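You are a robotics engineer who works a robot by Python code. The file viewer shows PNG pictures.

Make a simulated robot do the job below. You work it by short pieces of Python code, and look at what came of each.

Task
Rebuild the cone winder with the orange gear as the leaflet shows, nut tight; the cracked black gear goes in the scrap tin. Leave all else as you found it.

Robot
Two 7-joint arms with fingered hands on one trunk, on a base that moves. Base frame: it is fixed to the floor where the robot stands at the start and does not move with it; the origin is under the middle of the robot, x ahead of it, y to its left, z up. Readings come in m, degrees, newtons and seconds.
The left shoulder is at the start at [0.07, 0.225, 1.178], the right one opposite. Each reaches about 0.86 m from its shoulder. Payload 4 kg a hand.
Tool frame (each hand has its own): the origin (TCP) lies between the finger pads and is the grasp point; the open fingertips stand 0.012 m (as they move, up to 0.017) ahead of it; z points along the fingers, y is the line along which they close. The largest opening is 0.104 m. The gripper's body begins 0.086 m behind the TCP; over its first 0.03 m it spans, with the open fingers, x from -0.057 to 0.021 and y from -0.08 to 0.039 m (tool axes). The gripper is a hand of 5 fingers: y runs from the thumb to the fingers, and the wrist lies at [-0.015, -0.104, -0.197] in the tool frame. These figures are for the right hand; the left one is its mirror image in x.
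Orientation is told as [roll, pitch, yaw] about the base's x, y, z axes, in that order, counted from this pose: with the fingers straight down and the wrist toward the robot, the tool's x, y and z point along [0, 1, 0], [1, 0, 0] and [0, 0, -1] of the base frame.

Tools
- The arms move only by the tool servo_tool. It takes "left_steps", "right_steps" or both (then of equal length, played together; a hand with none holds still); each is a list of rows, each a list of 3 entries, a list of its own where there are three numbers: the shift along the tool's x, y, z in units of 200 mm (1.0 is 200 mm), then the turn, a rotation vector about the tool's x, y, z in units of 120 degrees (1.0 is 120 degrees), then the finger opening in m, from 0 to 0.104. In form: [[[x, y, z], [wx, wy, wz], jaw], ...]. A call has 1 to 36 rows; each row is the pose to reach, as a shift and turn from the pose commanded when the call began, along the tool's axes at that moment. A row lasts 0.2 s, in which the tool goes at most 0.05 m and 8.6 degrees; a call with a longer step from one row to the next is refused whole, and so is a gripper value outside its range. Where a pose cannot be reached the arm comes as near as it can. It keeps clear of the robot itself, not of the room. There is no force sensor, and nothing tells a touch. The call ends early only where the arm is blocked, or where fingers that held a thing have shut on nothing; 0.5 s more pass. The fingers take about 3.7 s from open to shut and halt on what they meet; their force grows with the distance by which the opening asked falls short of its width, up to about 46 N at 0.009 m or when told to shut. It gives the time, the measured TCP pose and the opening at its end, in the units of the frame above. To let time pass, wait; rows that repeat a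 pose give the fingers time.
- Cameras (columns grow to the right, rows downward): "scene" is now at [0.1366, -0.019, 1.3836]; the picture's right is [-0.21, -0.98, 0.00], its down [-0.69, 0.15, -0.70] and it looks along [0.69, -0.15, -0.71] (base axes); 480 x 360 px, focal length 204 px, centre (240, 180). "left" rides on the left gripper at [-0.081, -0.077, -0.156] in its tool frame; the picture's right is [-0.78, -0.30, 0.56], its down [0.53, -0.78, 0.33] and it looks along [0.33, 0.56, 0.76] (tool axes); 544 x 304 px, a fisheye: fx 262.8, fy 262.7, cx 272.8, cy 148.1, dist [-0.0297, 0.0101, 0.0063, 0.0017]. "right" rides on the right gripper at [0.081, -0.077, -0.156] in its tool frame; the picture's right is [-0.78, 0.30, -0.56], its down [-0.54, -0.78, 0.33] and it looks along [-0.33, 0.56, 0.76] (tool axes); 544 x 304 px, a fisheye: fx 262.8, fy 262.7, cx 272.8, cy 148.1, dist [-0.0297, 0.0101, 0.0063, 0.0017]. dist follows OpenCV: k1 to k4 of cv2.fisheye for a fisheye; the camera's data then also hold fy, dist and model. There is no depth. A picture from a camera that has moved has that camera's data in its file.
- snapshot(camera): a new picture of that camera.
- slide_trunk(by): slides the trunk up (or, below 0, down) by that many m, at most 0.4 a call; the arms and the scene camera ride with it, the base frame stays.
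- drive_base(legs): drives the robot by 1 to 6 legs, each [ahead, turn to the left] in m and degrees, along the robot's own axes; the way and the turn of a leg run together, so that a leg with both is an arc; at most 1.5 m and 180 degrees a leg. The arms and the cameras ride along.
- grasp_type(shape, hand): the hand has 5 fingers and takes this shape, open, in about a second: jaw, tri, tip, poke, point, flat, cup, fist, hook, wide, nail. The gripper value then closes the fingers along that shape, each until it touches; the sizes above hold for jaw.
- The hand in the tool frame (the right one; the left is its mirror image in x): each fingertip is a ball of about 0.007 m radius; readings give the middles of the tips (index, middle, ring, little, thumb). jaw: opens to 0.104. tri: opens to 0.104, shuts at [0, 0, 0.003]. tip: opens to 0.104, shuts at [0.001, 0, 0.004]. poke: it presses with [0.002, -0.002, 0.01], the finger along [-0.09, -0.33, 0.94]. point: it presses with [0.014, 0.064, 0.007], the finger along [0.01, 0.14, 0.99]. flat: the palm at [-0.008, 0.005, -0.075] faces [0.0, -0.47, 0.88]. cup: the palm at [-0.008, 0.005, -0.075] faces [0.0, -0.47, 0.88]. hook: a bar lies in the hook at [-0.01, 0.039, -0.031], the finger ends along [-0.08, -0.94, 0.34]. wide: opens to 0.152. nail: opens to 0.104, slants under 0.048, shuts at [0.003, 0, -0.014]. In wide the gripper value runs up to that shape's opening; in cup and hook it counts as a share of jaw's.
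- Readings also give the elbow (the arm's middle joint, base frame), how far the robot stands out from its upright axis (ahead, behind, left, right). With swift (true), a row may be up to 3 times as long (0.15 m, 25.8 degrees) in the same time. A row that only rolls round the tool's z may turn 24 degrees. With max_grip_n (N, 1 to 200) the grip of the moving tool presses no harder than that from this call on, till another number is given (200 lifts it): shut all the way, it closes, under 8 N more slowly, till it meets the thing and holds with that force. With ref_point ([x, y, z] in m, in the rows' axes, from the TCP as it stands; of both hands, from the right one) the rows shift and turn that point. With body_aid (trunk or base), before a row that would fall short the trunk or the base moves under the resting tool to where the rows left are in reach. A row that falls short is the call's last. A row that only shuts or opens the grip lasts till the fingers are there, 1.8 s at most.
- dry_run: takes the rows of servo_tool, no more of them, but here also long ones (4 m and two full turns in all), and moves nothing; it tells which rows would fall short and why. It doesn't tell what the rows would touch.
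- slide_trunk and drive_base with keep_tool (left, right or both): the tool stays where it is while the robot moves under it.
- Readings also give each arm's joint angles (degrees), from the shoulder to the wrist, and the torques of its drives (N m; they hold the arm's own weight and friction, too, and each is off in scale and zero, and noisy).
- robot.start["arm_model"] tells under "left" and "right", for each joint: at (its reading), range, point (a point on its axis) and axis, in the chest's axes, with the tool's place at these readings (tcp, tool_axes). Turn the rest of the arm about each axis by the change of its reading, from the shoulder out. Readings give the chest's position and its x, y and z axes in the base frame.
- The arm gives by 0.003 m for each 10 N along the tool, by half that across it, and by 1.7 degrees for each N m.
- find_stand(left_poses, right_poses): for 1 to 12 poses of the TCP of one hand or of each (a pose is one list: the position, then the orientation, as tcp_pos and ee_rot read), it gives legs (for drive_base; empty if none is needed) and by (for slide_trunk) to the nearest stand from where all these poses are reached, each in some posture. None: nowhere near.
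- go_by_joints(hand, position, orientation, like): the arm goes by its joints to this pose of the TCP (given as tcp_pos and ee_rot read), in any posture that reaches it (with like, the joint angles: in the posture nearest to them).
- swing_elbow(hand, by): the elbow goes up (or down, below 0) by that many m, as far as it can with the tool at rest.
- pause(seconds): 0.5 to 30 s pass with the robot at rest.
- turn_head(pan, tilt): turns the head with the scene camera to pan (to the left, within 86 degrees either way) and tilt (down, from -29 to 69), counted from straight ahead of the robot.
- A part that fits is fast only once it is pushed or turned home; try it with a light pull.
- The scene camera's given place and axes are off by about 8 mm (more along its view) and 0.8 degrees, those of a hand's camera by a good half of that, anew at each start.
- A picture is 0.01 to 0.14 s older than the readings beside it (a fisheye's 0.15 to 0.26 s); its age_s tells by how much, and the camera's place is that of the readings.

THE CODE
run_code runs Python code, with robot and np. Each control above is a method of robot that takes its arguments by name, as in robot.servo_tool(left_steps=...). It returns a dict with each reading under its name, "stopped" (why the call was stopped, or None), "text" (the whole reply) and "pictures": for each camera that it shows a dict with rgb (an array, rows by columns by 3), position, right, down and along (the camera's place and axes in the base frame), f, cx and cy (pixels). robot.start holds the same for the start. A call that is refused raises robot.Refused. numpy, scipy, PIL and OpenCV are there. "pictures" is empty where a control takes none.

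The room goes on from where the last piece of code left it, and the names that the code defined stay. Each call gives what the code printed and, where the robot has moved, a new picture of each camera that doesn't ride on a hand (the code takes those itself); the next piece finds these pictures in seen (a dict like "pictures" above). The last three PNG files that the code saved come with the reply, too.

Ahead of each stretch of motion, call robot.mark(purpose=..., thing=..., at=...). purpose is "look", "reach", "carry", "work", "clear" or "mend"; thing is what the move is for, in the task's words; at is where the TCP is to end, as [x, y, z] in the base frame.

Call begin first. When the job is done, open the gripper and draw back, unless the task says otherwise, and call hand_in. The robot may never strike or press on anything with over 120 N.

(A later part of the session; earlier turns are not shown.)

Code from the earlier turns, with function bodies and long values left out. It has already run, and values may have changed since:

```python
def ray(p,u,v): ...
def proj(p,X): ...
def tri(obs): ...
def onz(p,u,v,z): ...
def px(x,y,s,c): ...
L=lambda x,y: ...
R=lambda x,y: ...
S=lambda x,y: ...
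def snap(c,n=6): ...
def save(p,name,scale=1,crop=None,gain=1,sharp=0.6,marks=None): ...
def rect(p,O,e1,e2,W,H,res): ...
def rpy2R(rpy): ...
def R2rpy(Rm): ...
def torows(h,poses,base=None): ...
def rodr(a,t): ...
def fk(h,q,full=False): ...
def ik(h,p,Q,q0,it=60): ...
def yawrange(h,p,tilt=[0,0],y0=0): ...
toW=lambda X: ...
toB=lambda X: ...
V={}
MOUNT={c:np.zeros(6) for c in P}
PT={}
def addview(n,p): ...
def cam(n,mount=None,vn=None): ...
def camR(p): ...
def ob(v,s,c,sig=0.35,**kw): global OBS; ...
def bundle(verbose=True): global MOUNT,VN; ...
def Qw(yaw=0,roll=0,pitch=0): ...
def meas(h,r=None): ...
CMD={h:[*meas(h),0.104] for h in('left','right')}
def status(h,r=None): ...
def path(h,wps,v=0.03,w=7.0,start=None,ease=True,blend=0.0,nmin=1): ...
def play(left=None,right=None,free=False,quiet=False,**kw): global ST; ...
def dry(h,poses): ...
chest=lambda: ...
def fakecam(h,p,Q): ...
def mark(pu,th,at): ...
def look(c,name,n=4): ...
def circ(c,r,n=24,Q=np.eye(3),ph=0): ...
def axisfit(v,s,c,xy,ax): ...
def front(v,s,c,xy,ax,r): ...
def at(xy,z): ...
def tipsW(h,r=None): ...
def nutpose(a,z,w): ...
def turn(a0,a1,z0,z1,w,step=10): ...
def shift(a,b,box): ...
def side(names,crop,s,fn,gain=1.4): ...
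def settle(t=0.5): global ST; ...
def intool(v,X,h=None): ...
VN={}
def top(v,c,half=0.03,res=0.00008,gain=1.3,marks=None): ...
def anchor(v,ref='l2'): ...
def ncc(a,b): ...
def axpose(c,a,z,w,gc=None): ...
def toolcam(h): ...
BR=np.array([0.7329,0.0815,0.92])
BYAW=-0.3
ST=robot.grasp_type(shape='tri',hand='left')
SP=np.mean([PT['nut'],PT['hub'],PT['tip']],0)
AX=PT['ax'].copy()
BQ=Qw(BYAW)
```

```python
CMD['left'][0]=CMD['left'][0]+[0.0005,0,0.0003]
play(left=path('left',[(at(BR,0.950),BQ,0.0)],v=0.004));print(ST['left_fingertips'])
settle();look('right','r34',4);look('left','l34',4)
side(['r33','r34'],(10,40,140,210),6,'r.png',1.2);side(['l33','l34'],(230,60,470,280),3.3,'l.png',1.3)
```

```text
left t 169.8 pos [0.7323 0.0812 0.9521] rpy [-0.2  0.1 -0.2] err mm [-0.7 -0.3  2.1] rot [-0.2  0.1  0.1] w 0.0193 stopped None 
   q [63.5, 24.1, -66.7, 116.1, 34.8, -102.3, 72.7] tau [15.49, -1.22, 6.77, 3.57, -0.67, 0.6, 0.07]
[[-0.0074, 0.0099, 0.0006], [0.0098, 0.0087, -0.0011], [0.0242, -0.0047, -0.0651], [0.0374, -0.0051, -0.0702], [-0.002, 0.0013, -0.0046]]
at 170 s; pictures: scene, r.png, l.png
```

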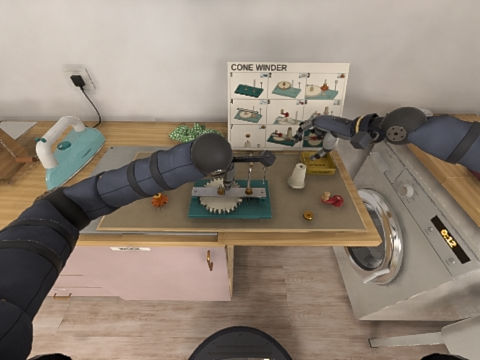

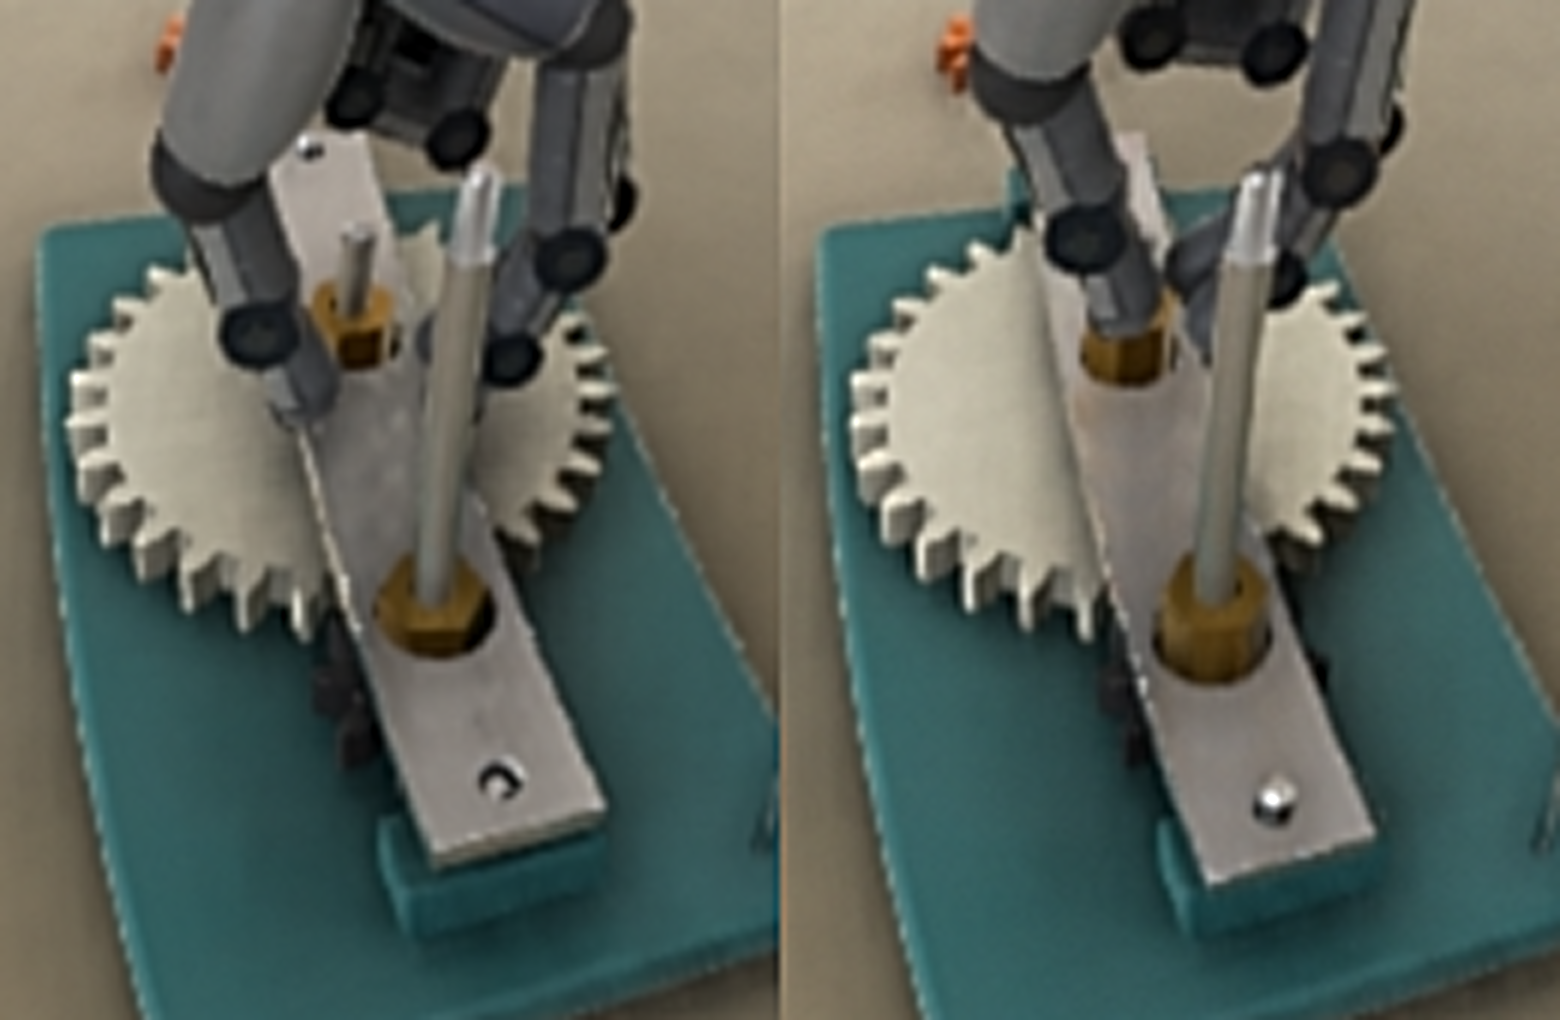

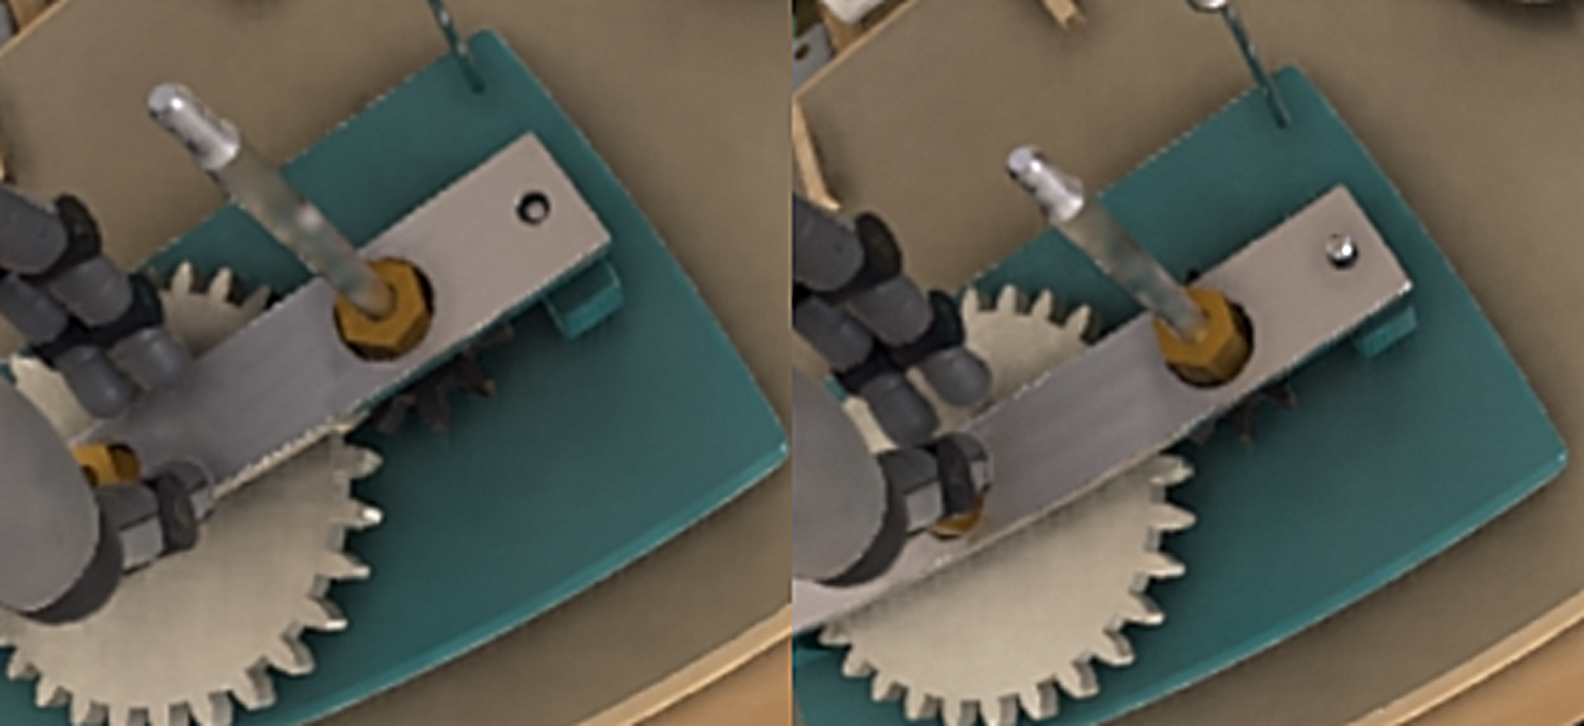

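```python
mark('mend','bridge',BR)
play(left=path('left',[(at(BR,0.962),BQ,0.03)],v=0.006),quiet=True)
ST=robot.grasp_type(shape='nail',hand='left');CMD['left'][2]=0.104;print(ST['left_fingertips'])
play(left=[(at(BR,0.962),BQ,0.042)]);print(ST['left_fingertips'])
settle(1.0);status('left');print(ST['left_fingertips'])
look('right','r35',6);look('left','l35',4)
save(V['r35'],'r.png',10,(10,0,150,130),1.3,marks=proj(cam('r35'),list(tipsW('left'))));save(V['l35'],'l.png',5,(150,70,450,304),1.3,marks=proj(cam('l35'),list(PT.values())+list(tipsW('left'))))
```

```text
[[-0.003, 0.058, 0.0021], [0.0106, -0.0045, -0.0453], [0.0251, -0.0063, -0.0545], [0.0354, -0.0081, -0.0622], [-0.0016, -0.0587, 0.0025]]
left t 174.7 pos [0.7329 0.08   0.9612] rpy [-0.1  0.1 -0.4] err mm [-0.1 -1.5 -0.8] rot [-0.1  0.1 -0.1] w 0.043 stopped None 
   q [64.3, 23.8, -65.8, 116.4, 35.9, -103.4, 72.3] tau [15.11, -0.91, 6.91, 3.71, -0.76, 0.48, 0.12]
[[-0.0013, 0.0276, -0.014], [0.0089, -0.0037, -0.0472], [0.0251, -0.0063, -0.0545], [0.0369, -0.0077, -0.0613], [-0.0011, -0.0291, -0.0156]]
left t 175.7 pos [0.7328 0.0799 0.9612] rpy [-0.1  0.1 -0.4] err mm [-0.2 -1.6 -0.8] rot [-0.1  0.1 -0.1] w 0.0434 stopped None 
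   q [64.3, 23.8, -65.8, 116.4, 35.9, -103.4, 72.3] tau [15.0, -0.77, 6.98, 3.74, -0.77, 0.51, 0.1]
[[-0.0013, 0.0276, -0.014], [0.0089, -0.0037, -0.0472], [0.0251, -0.0063, -0.0545], [0.0369, -0.0077, -0.0613], [-0.0011, -0.0291, -0.0156]]
at 176 s; pictures: scene, r.png, l.png
```

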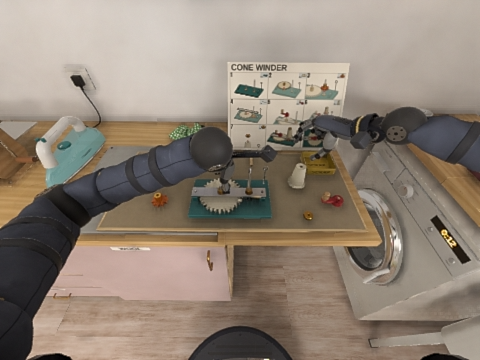

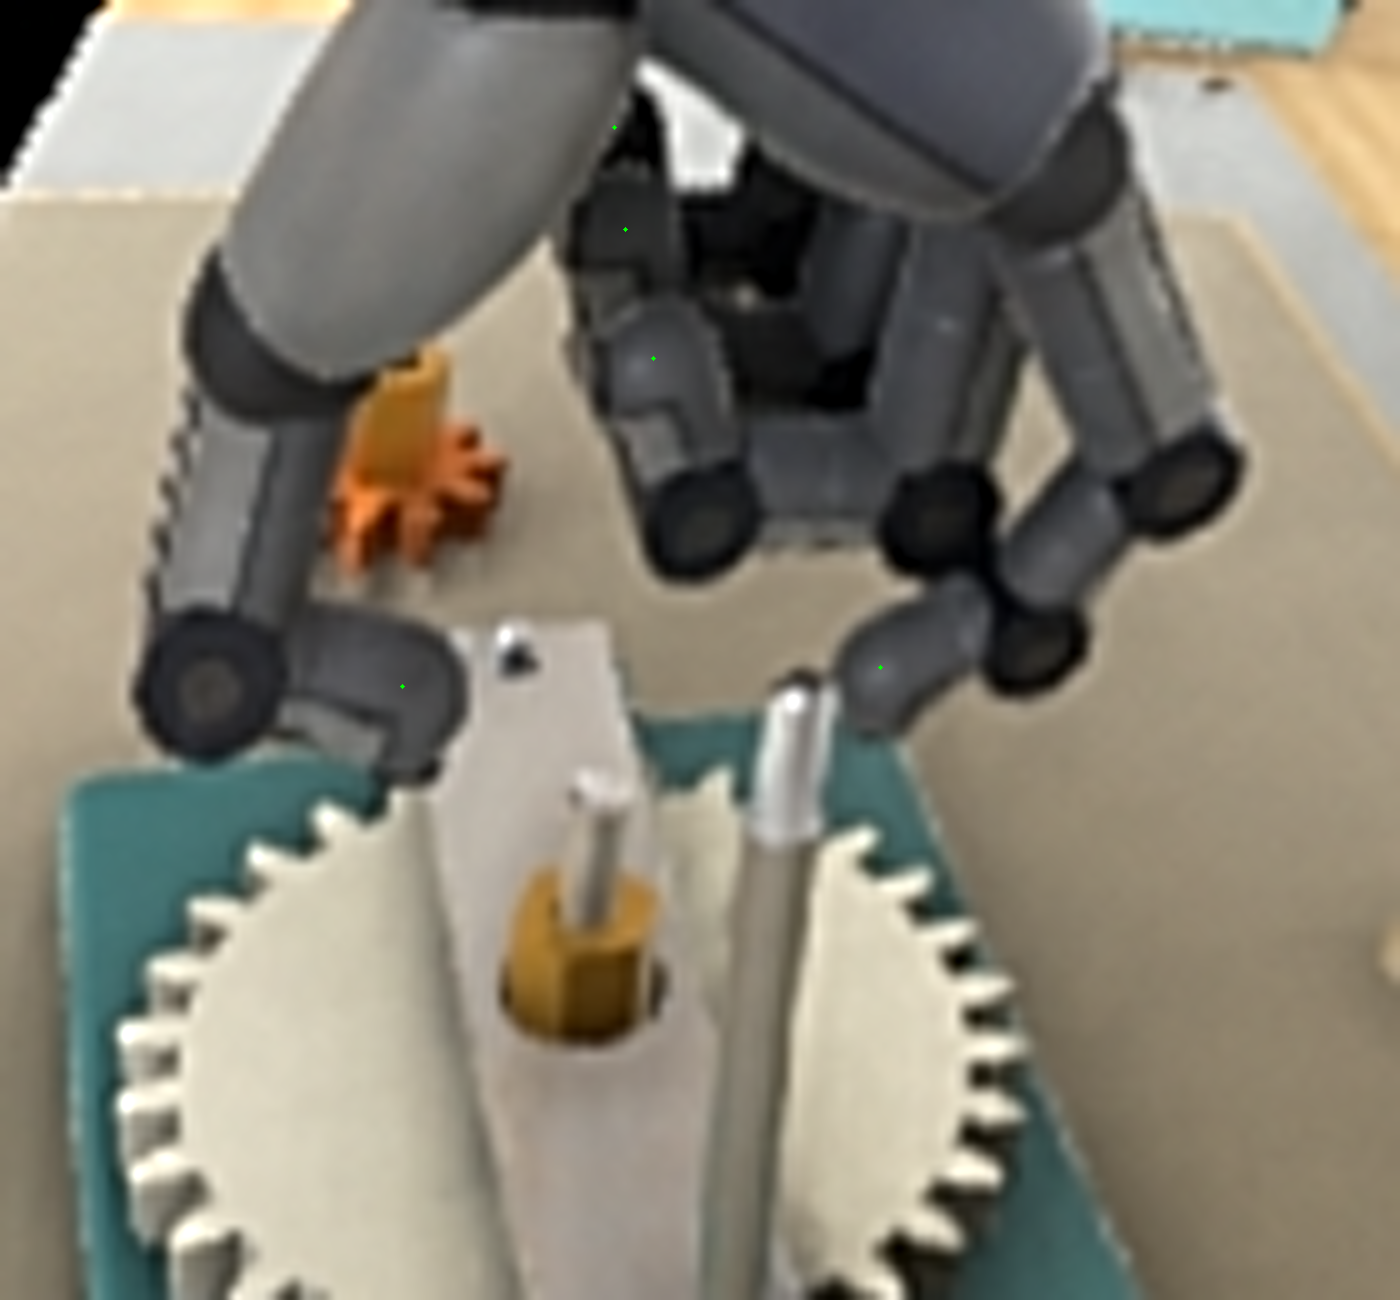

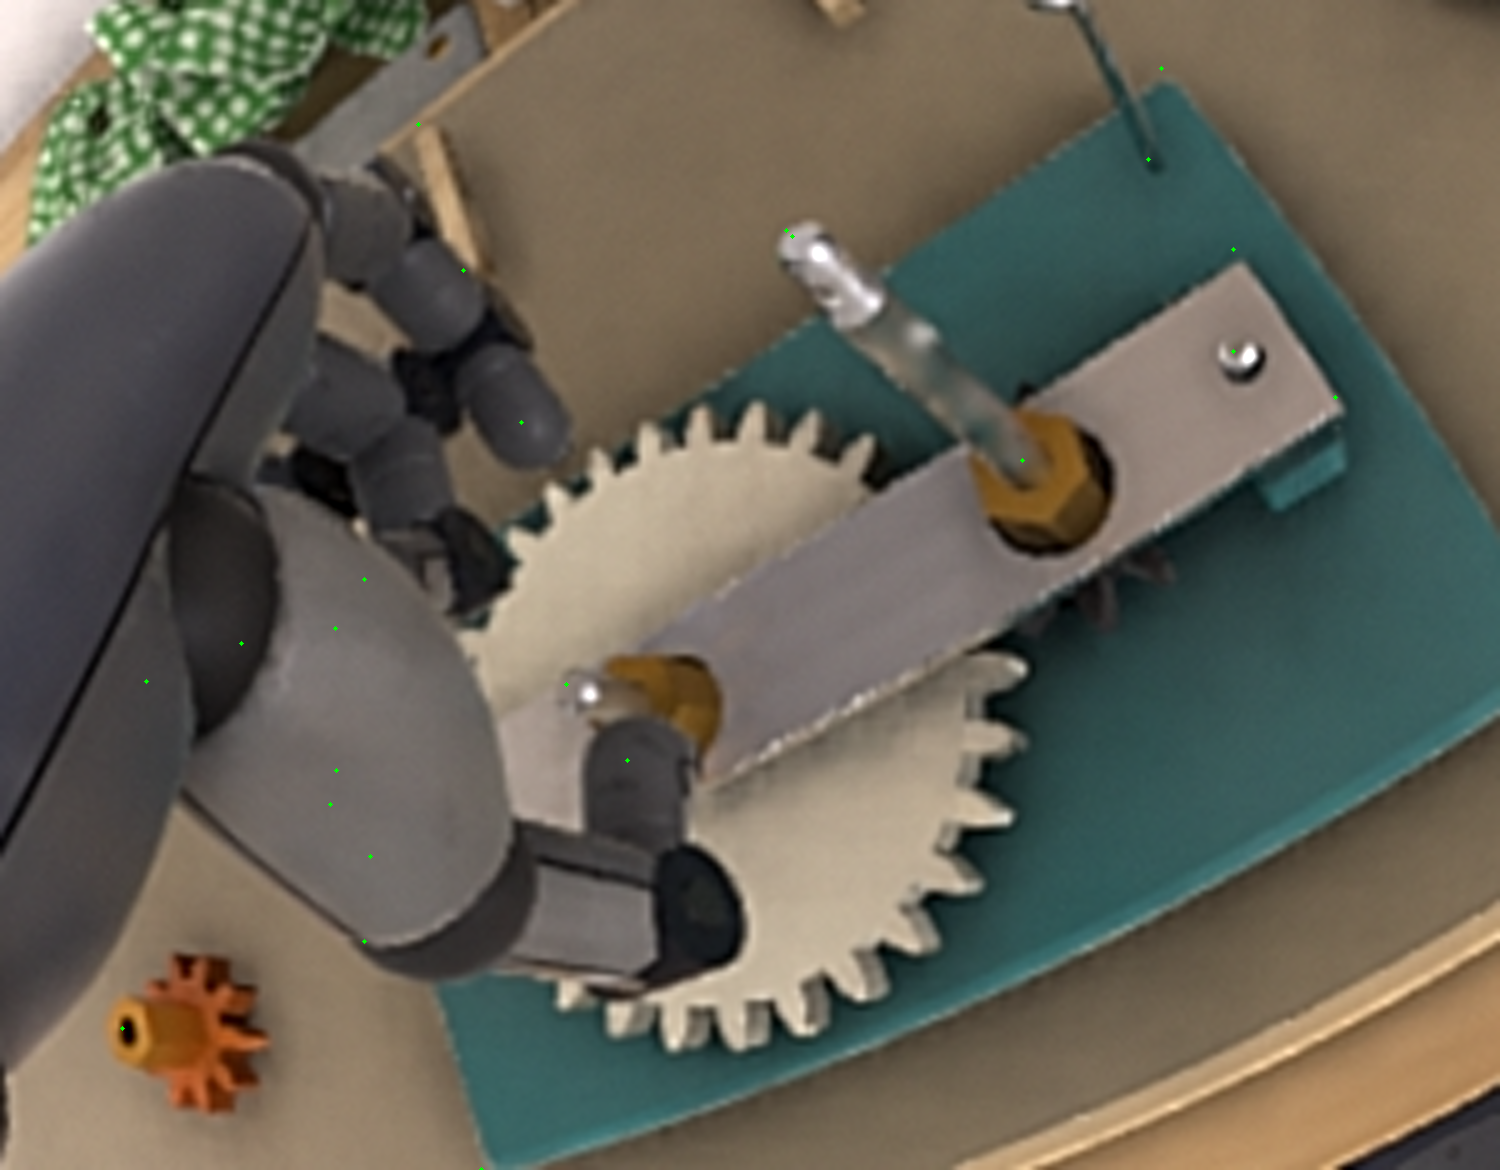

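```python
for v in('r29','r30','r31','r32','r34'):
    s=V[v]['st'];print(v,s['clock'],s['left_width'],meas('left',s)[0],s['left_joint torques'],tipsW('left',s)[[0,1,4]].round(4).tolist())
ob('r35',10,(10,0),0.4,hL=(517,657),pBL=(610,621),tip=(803,690),ax=(601,790))
def rayl(v,s,c,xy,l):
    o,d=ray(cam(v),*px(*xy,s,c));return o+d*(l-o[1])/d[1]
for n,xy in dict(thumbnail=(428,780),thumbfront=(468,690),indexbottom=(872,738),idxfront=(833,675)).items(): print(n,intool('r35',rayl('r35',10,(10,0),xy,0.0785),'left'))
print('mid bottom',intool('r35',rayl('r35',10,(10,0),(690,580),0.082),'left'))
print('bridge thickness',rayl('r15',12,(160,0),(780,402),-0.0278),rayl('r15',12,(160,0),(757,447),-0.0278),rayl('l25',8,(400,0),(530,1247),0.1872),rayl('l25',8,(400,0),(530,1278),0.1872))
print('post',[rayl('l25',8,(400,0),xy,0.185) for xy in[(410,1270),(690,1275)]])
side(['r30','r31'],(30,75,115,135),9,'r.png',1.5)
save(V['l17'],'l.png',16,(425,35,515,100),1.5,marks=proj(cam('l17'),tipsW('right',V['l17']['st'])))
save(V['l18'],'s.png',16,(420,15,510,80),1.5,marks=proj(cam('l18'),tipsW('right',V['l18']['st'])))
```

```text
r29 161.1 0.0514 [0.7334 0.0804 0.9554] [15.11, -0.44, 7.1, 3.87, -0.8, 0.48, 0.08] [[0.7666, 0.0707, 0.9516], [0.766, 0.0891, 0.951], [0.6998, 0.0803, 0.9528]]
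r30 162.6 0.0472 [0.7332 0.08   0.9204] [12.68, -0.45, 5.88, 3.57, -0.48, 0.47, 0.13] [[0.7637, 0.0715, 0.9163], [0.7631, 0.0891, 0.9165], [0.7022, 0.0805, 0.9176]]
r31 164.2 0.0305 [0.7321 0.0813 0.9198] [14.0, -0.67, 6.33, 3.14, -0.94, 0.54, 0.09] [[0.753, 0.0724, 0.9178], [0.753, 0.0902, 0.9165], [0.7116, 0.0801, 0.9174]]
r32 166.1 0.0222 [0.7335 0.0817 0.9306] [16.35, -1.26, 7.81, 4.22, -1.26, 0.74, 0.07] [[0.7493, 0.0739, 0.9278], [0.7512, 0.0907, 0.9274], [0.7188, 0.0804, 0.9299]]
r34 170.4 0.0007 [0.7319 0.0818 0.9502] [15.47, -1.37, 6.96, 3.58, -0.72, 0.5, 0.07] [[0.7418, 0.0726, 0.9467], [0.7401, 0.0916, 0.9465], [0.7236, 0.0825, 0.947]]
thumbnail [-0.0016 -0.0255 -0.004 ]
thumbfront [-0.0016 -0.0216 -0.0148]
indexbottom [-0.0012  0.0284 -0.0044]
idxfront [-0.0013  0.0219 -0.0132]
mid bottom [ 0.0021  0.0035 -0.0243]
bridge thickness [ 0.7132 -0.0278  0.9186] [ 0.7143 -0.0278  0.9134] [0.7331 0.1872 0.9167] [0.7338 0.1872 0.911 ]
post [array([0.752 , 0.185 , 0.9088]), array([0.7117, 0.185 , 0.9107])]
at 176 s; pictures: r.png, l.png, s.png
```

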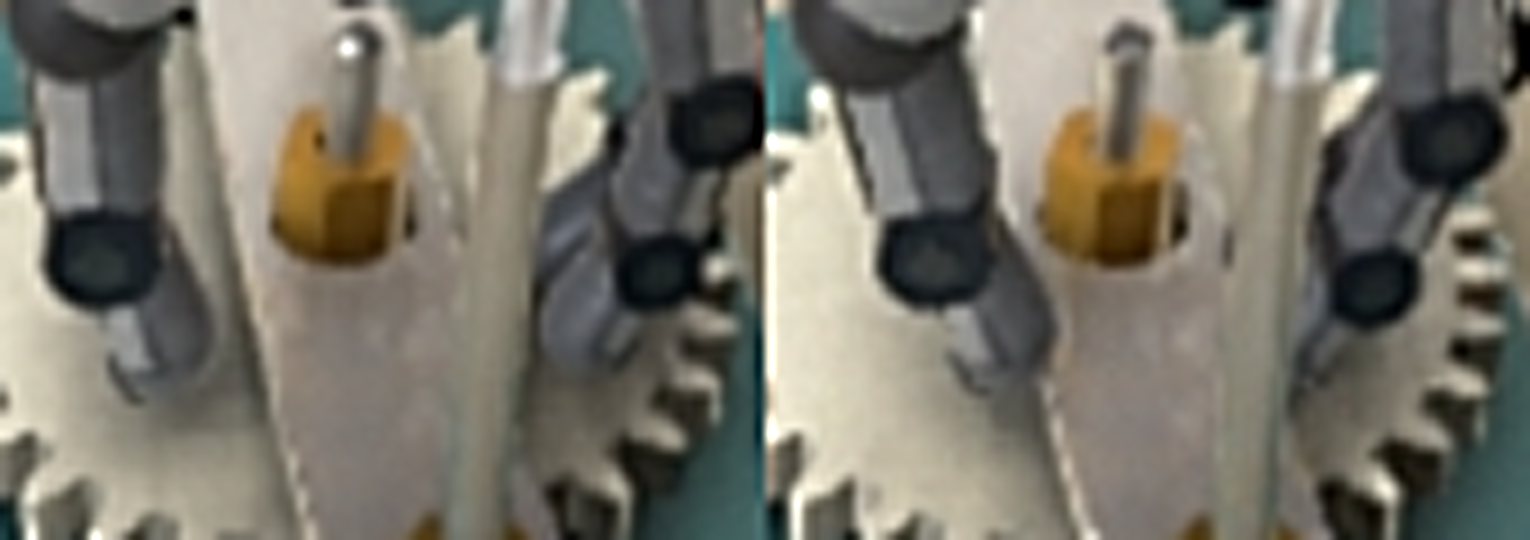

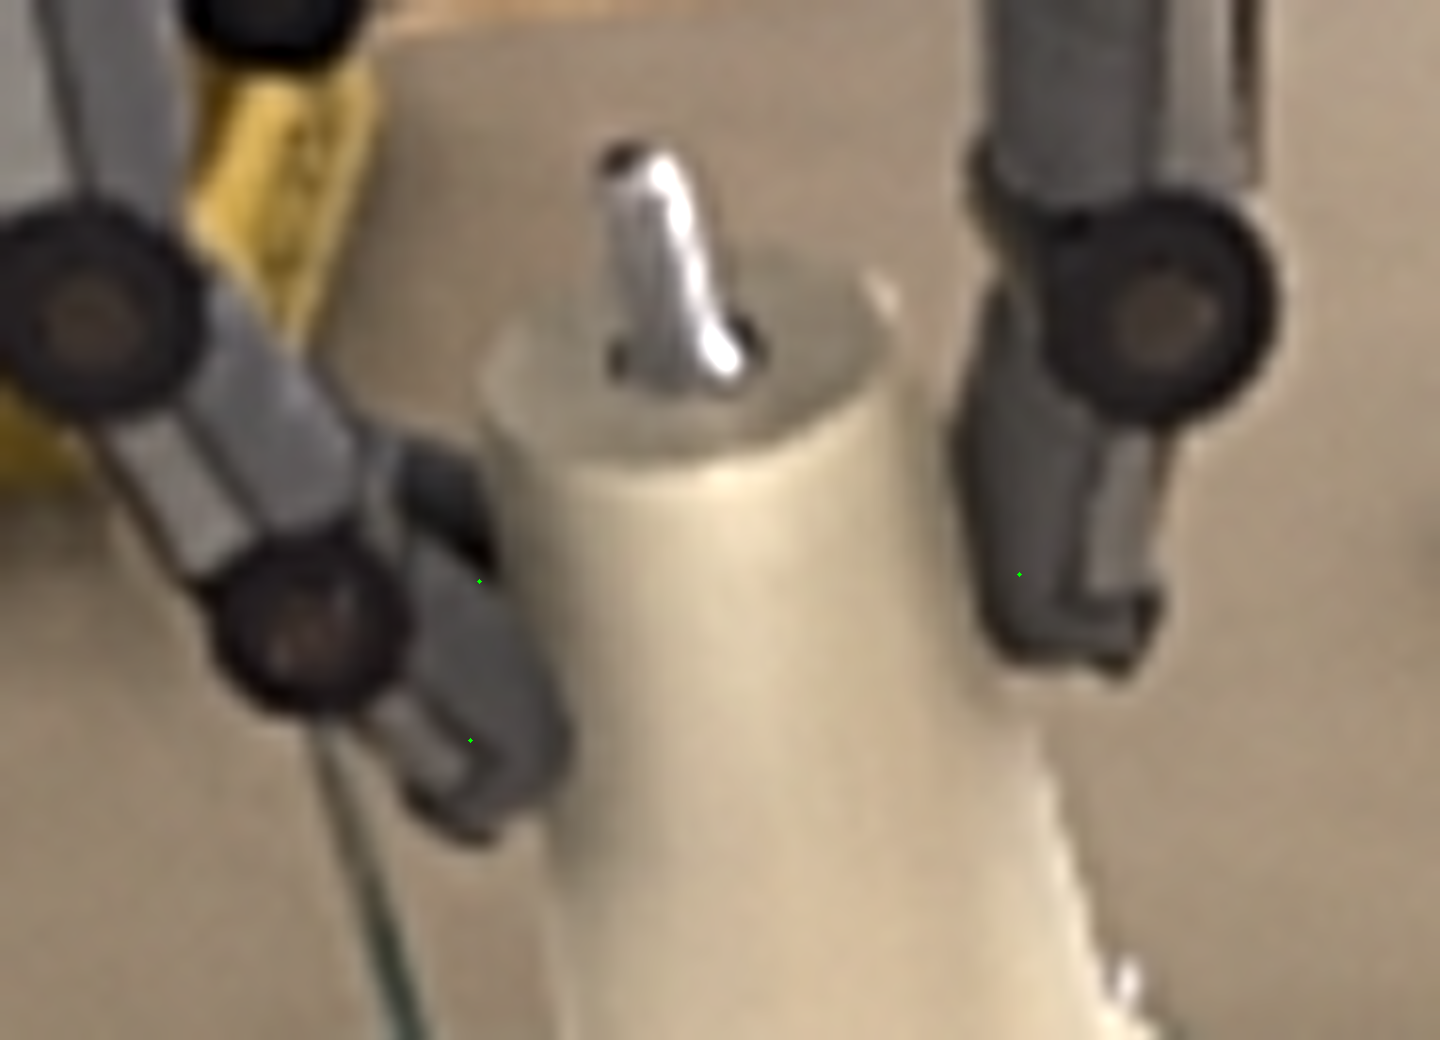

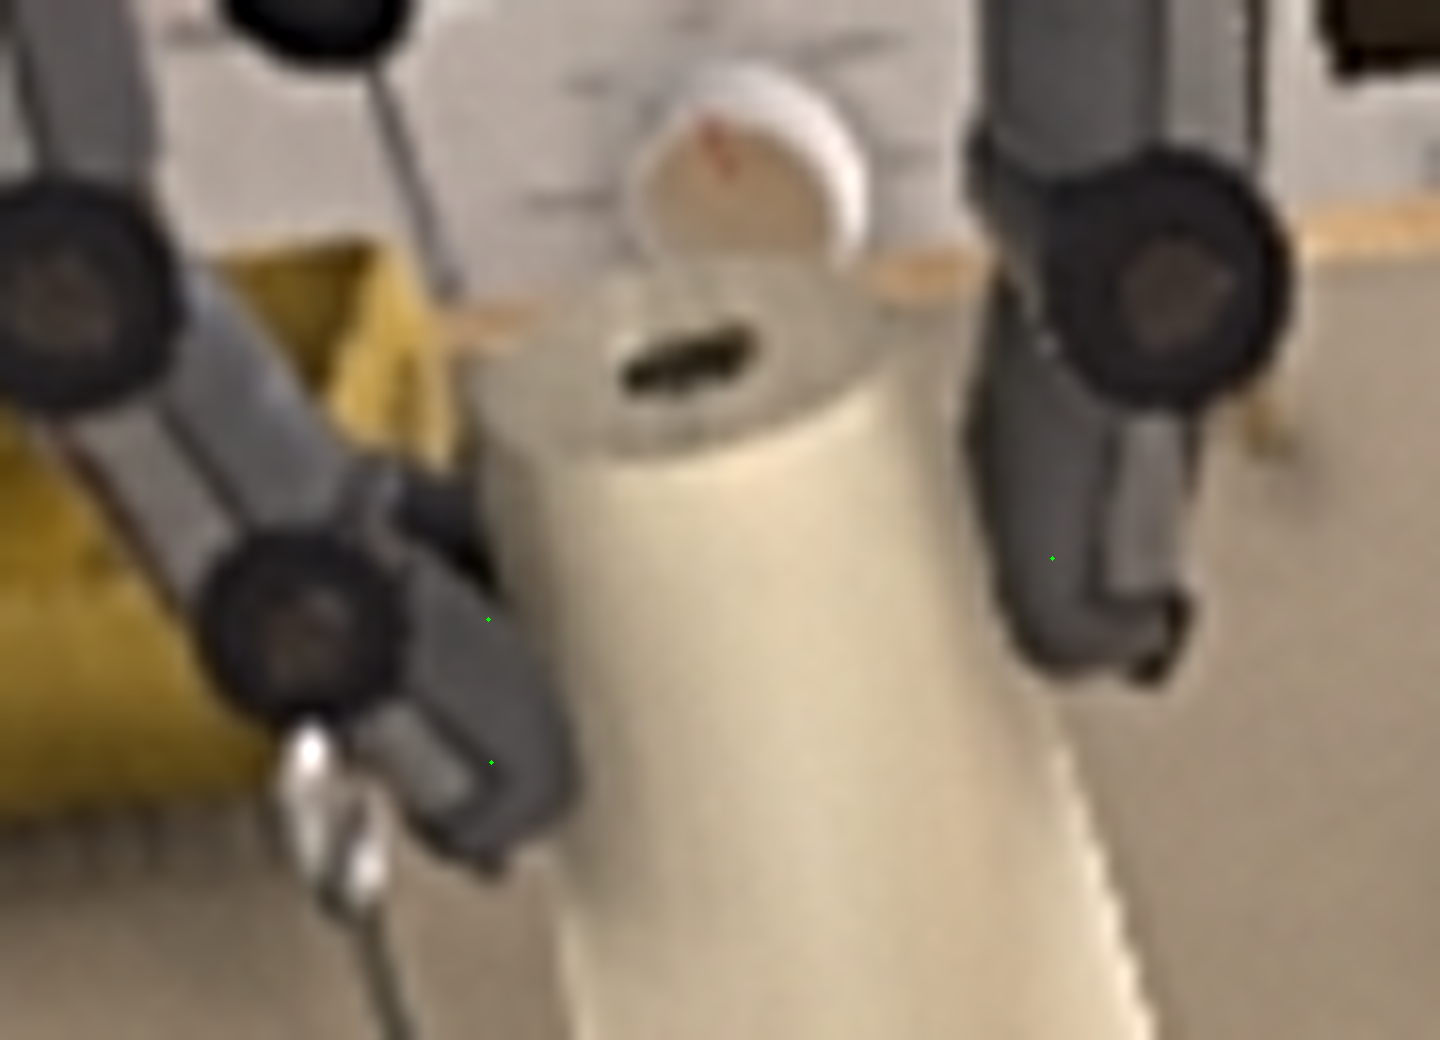

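```python
for l in(0.097,0.104): print('ring DIP centre/bottom',intool('r29',rayl('r29',5,(0,0),(372,212),l),'left'),intool('r29',rayl('r29',5,(0,0),(370,243),l),'left'),'PIP',intool('r29',rayl('r29',5,(0,0),(478,222),l),'left'))
print('mid DIP',intool('r35',rayl('r35',10,(10,0),(703,517),0.081),'left'),'PIP',intool('r35',rayl('r35',10,(10,0),(940,515),0.081),'left'))
Qr=Qw(BYAW,13,0);print(Qr[:,2])
g=np.array([-0.0012,-0.0005,-0.0045]);tp=np.array([BR[0],0.0805,0.9118])-Qr@g
ax_t=(at(AX,0.9455)-tp)@Qr;sp_t=(at(SP,1.0125)-tp)@Qr;print(tp,ax_t,sp_t)
p,Q=meas('left');line=lambda X,z0,z1:p+((np.array([at(X,t) for t in np.linspace(z0,z1,12)])-tp)@Qr)@Q.T
mk=np.r_[line(AX,0.928,0.9455),line(SP,0.93,1.0125)]
save(V['l35'],'l.png',4,(60,40,400,304),1.5,marks=proj(cam('l35'),mk));save(V['r35'],'r.png',8,(10,0,150,130),1.3,marks=proj(cam('r35'),mk))
look('scene','s35',6);save(V['s35'],'s.png',10,(180,120,300,225),1.5,marks=proj(cam('s35'),mk))
```

```text
ring DIP centre/bottom [ 0.0165 -0.0024 -0.0419] [ 0.0166 -0.0016 -0.0343] PIP [ 0.0167  0.0238 -0.039 ]
ring DIP centre/bottom [ 0.0236 -0.0008 -0.0382] [ 0.0236  0.     -0.0304] PIP [ 0.0238  0.0261 -0.0352]
mid DIP [ 0.001   0.0035 -0.0325] PIP [ 0.0012  0.0317 -0.0318]
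[ 0.0012  0.2249 -0.9744]
[0.7336 0.0827 0.9077] [ 0.028  -0.0005 -0.0323] [-0.0363 -0.0008 -0.1159]
at 176 s; pictures: l.png, r.png, s.png
```

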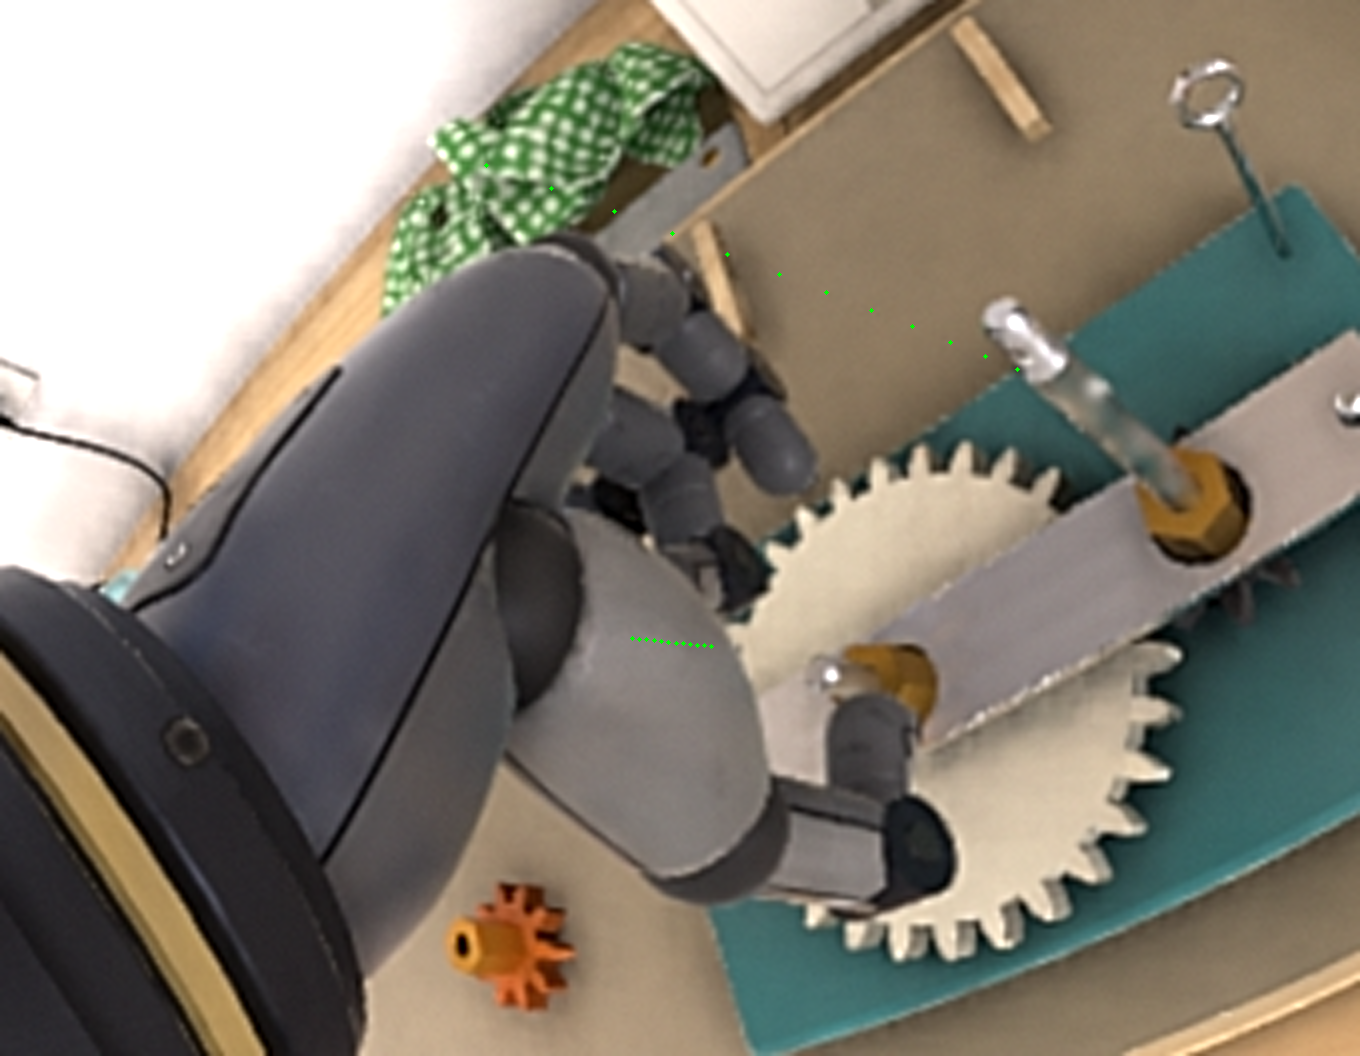

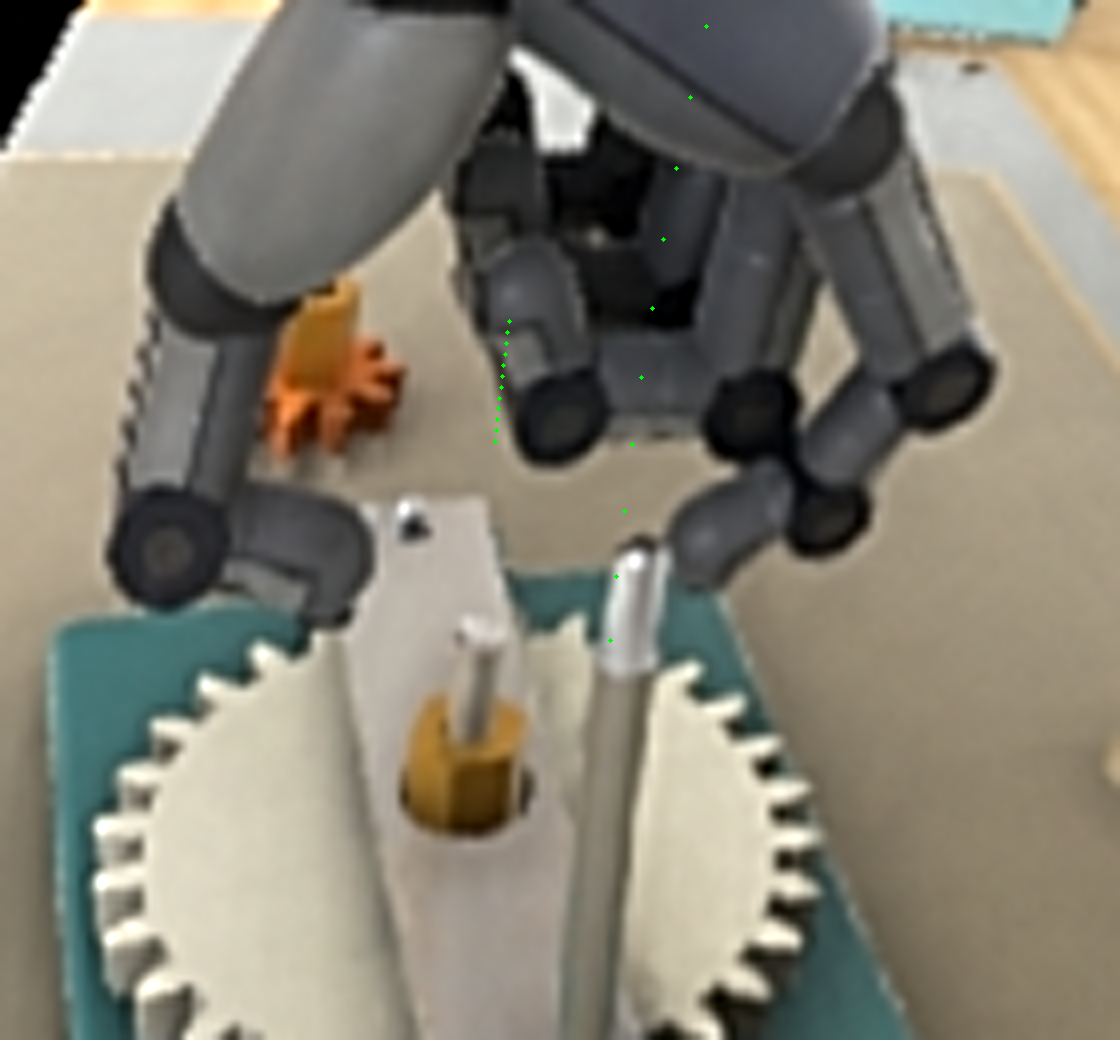

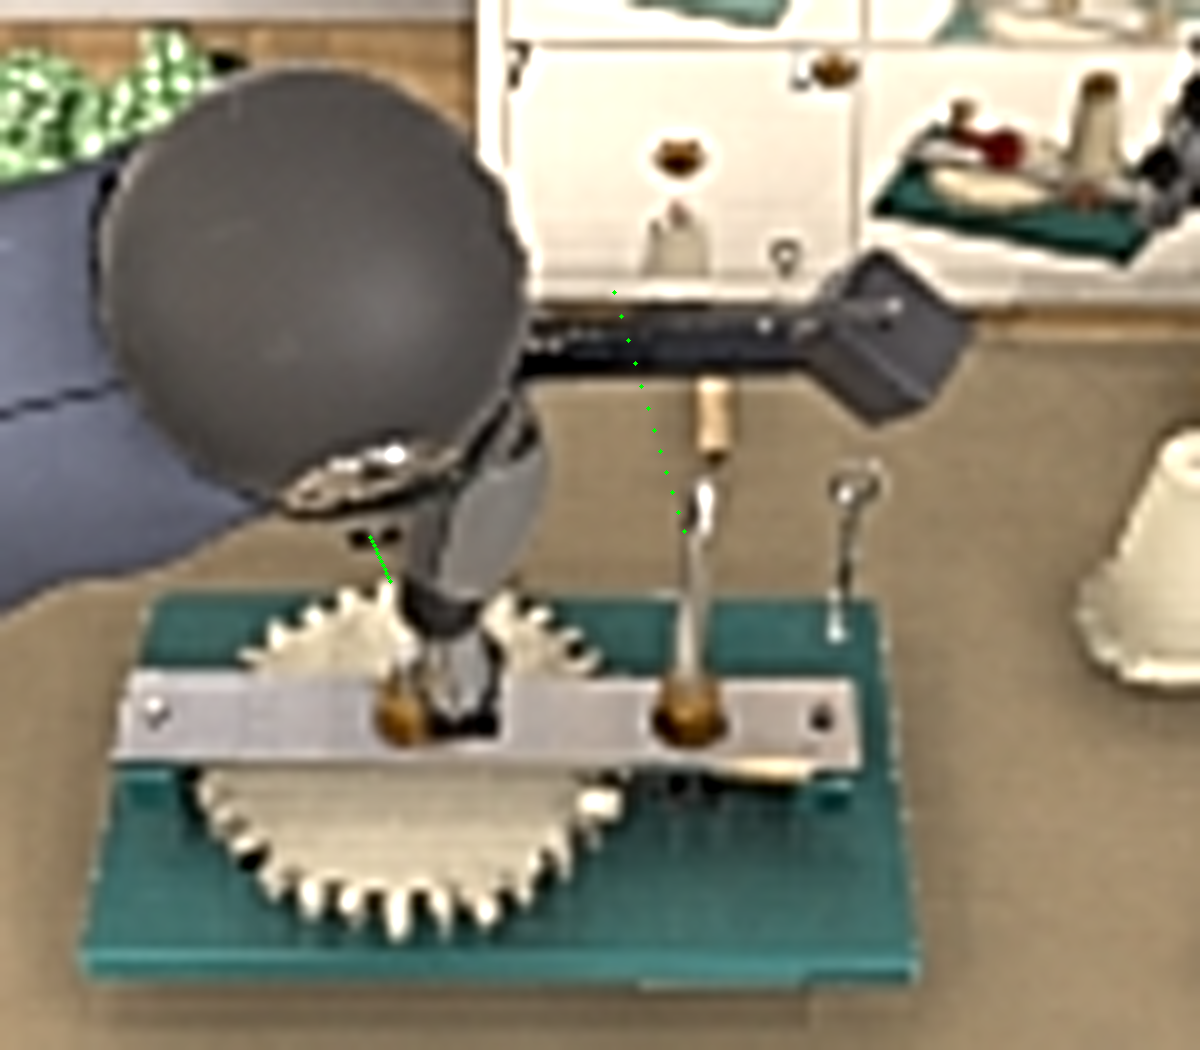

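```python
Qr=Qw(BYAW,15,0);g=np.array([-0.0012,0.0,-0.0045])
def npose(z,w,n=None,l=0.081): return (np.array([BR[0] if n is None else n,l,z])-Qr@g,Qr,w)
CMD['left'][0]=CMD['left'][0]+[-0.0002,-0.0006,0]
mark('mend','bridge',npose(0.910,0)[0])
play(left=path('left',[npose(0.935,0.042),npose(0.910,0.042)],v=[0.01,0.005],w=5))
settle();status('left');print(tipsW('left'))
look('right','r36',4);look('left','l36',3)
save(V['r36'],'r.png',10,(10,40,150,170),1.3,marks=proj(cam('r36'),list(tipsW('left'))));save(V['l36'],'l.png',4,(130,30,490,304),1.3,marks=proj(cam('l36'),list(PT.values())+list(tipsW('left'))))
```

```text
left t 177.8 pos [0.7342 0.083  0.9101] rpy [15.  -0.3 -0.3] err mm [ 1.2 -0.3  4.1] rot [-0.  -0.3  0. ] w 0.0434 stopped None 
   q [65.8, 18.0, -77.8, 109.3, 28.9, -108.3, 70.7] tau [11.17, -2.16, 4.78, 3.5, 0.22, 0.32, 0.24]
left t 178.3 pos [0.7342 0.083  0.9099] rpy [15.1 -0.3 -0.3] err mm [ 1.2 -0.3  3.9] rot [ 0.1 -0.3  0. ] w 0.0434 stopped None 
   q [65.8, 17.9, -77.8, 109.2, 28.9, -108.4, 70.6] tau [11.74, -1.66, 5.06, 3.54, 0.33, 0.34, 0.2]
[[0.7617 0.078  0.9232]
 [0.7302 0.0793 0.9578]
 [0.7273 0.0931 0.9703]
 [0.7263 0.1027 0.9787]
 [0.705  0.0781 0.9245]]
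at 178 s; pictures: scene, r.png, l.png
```

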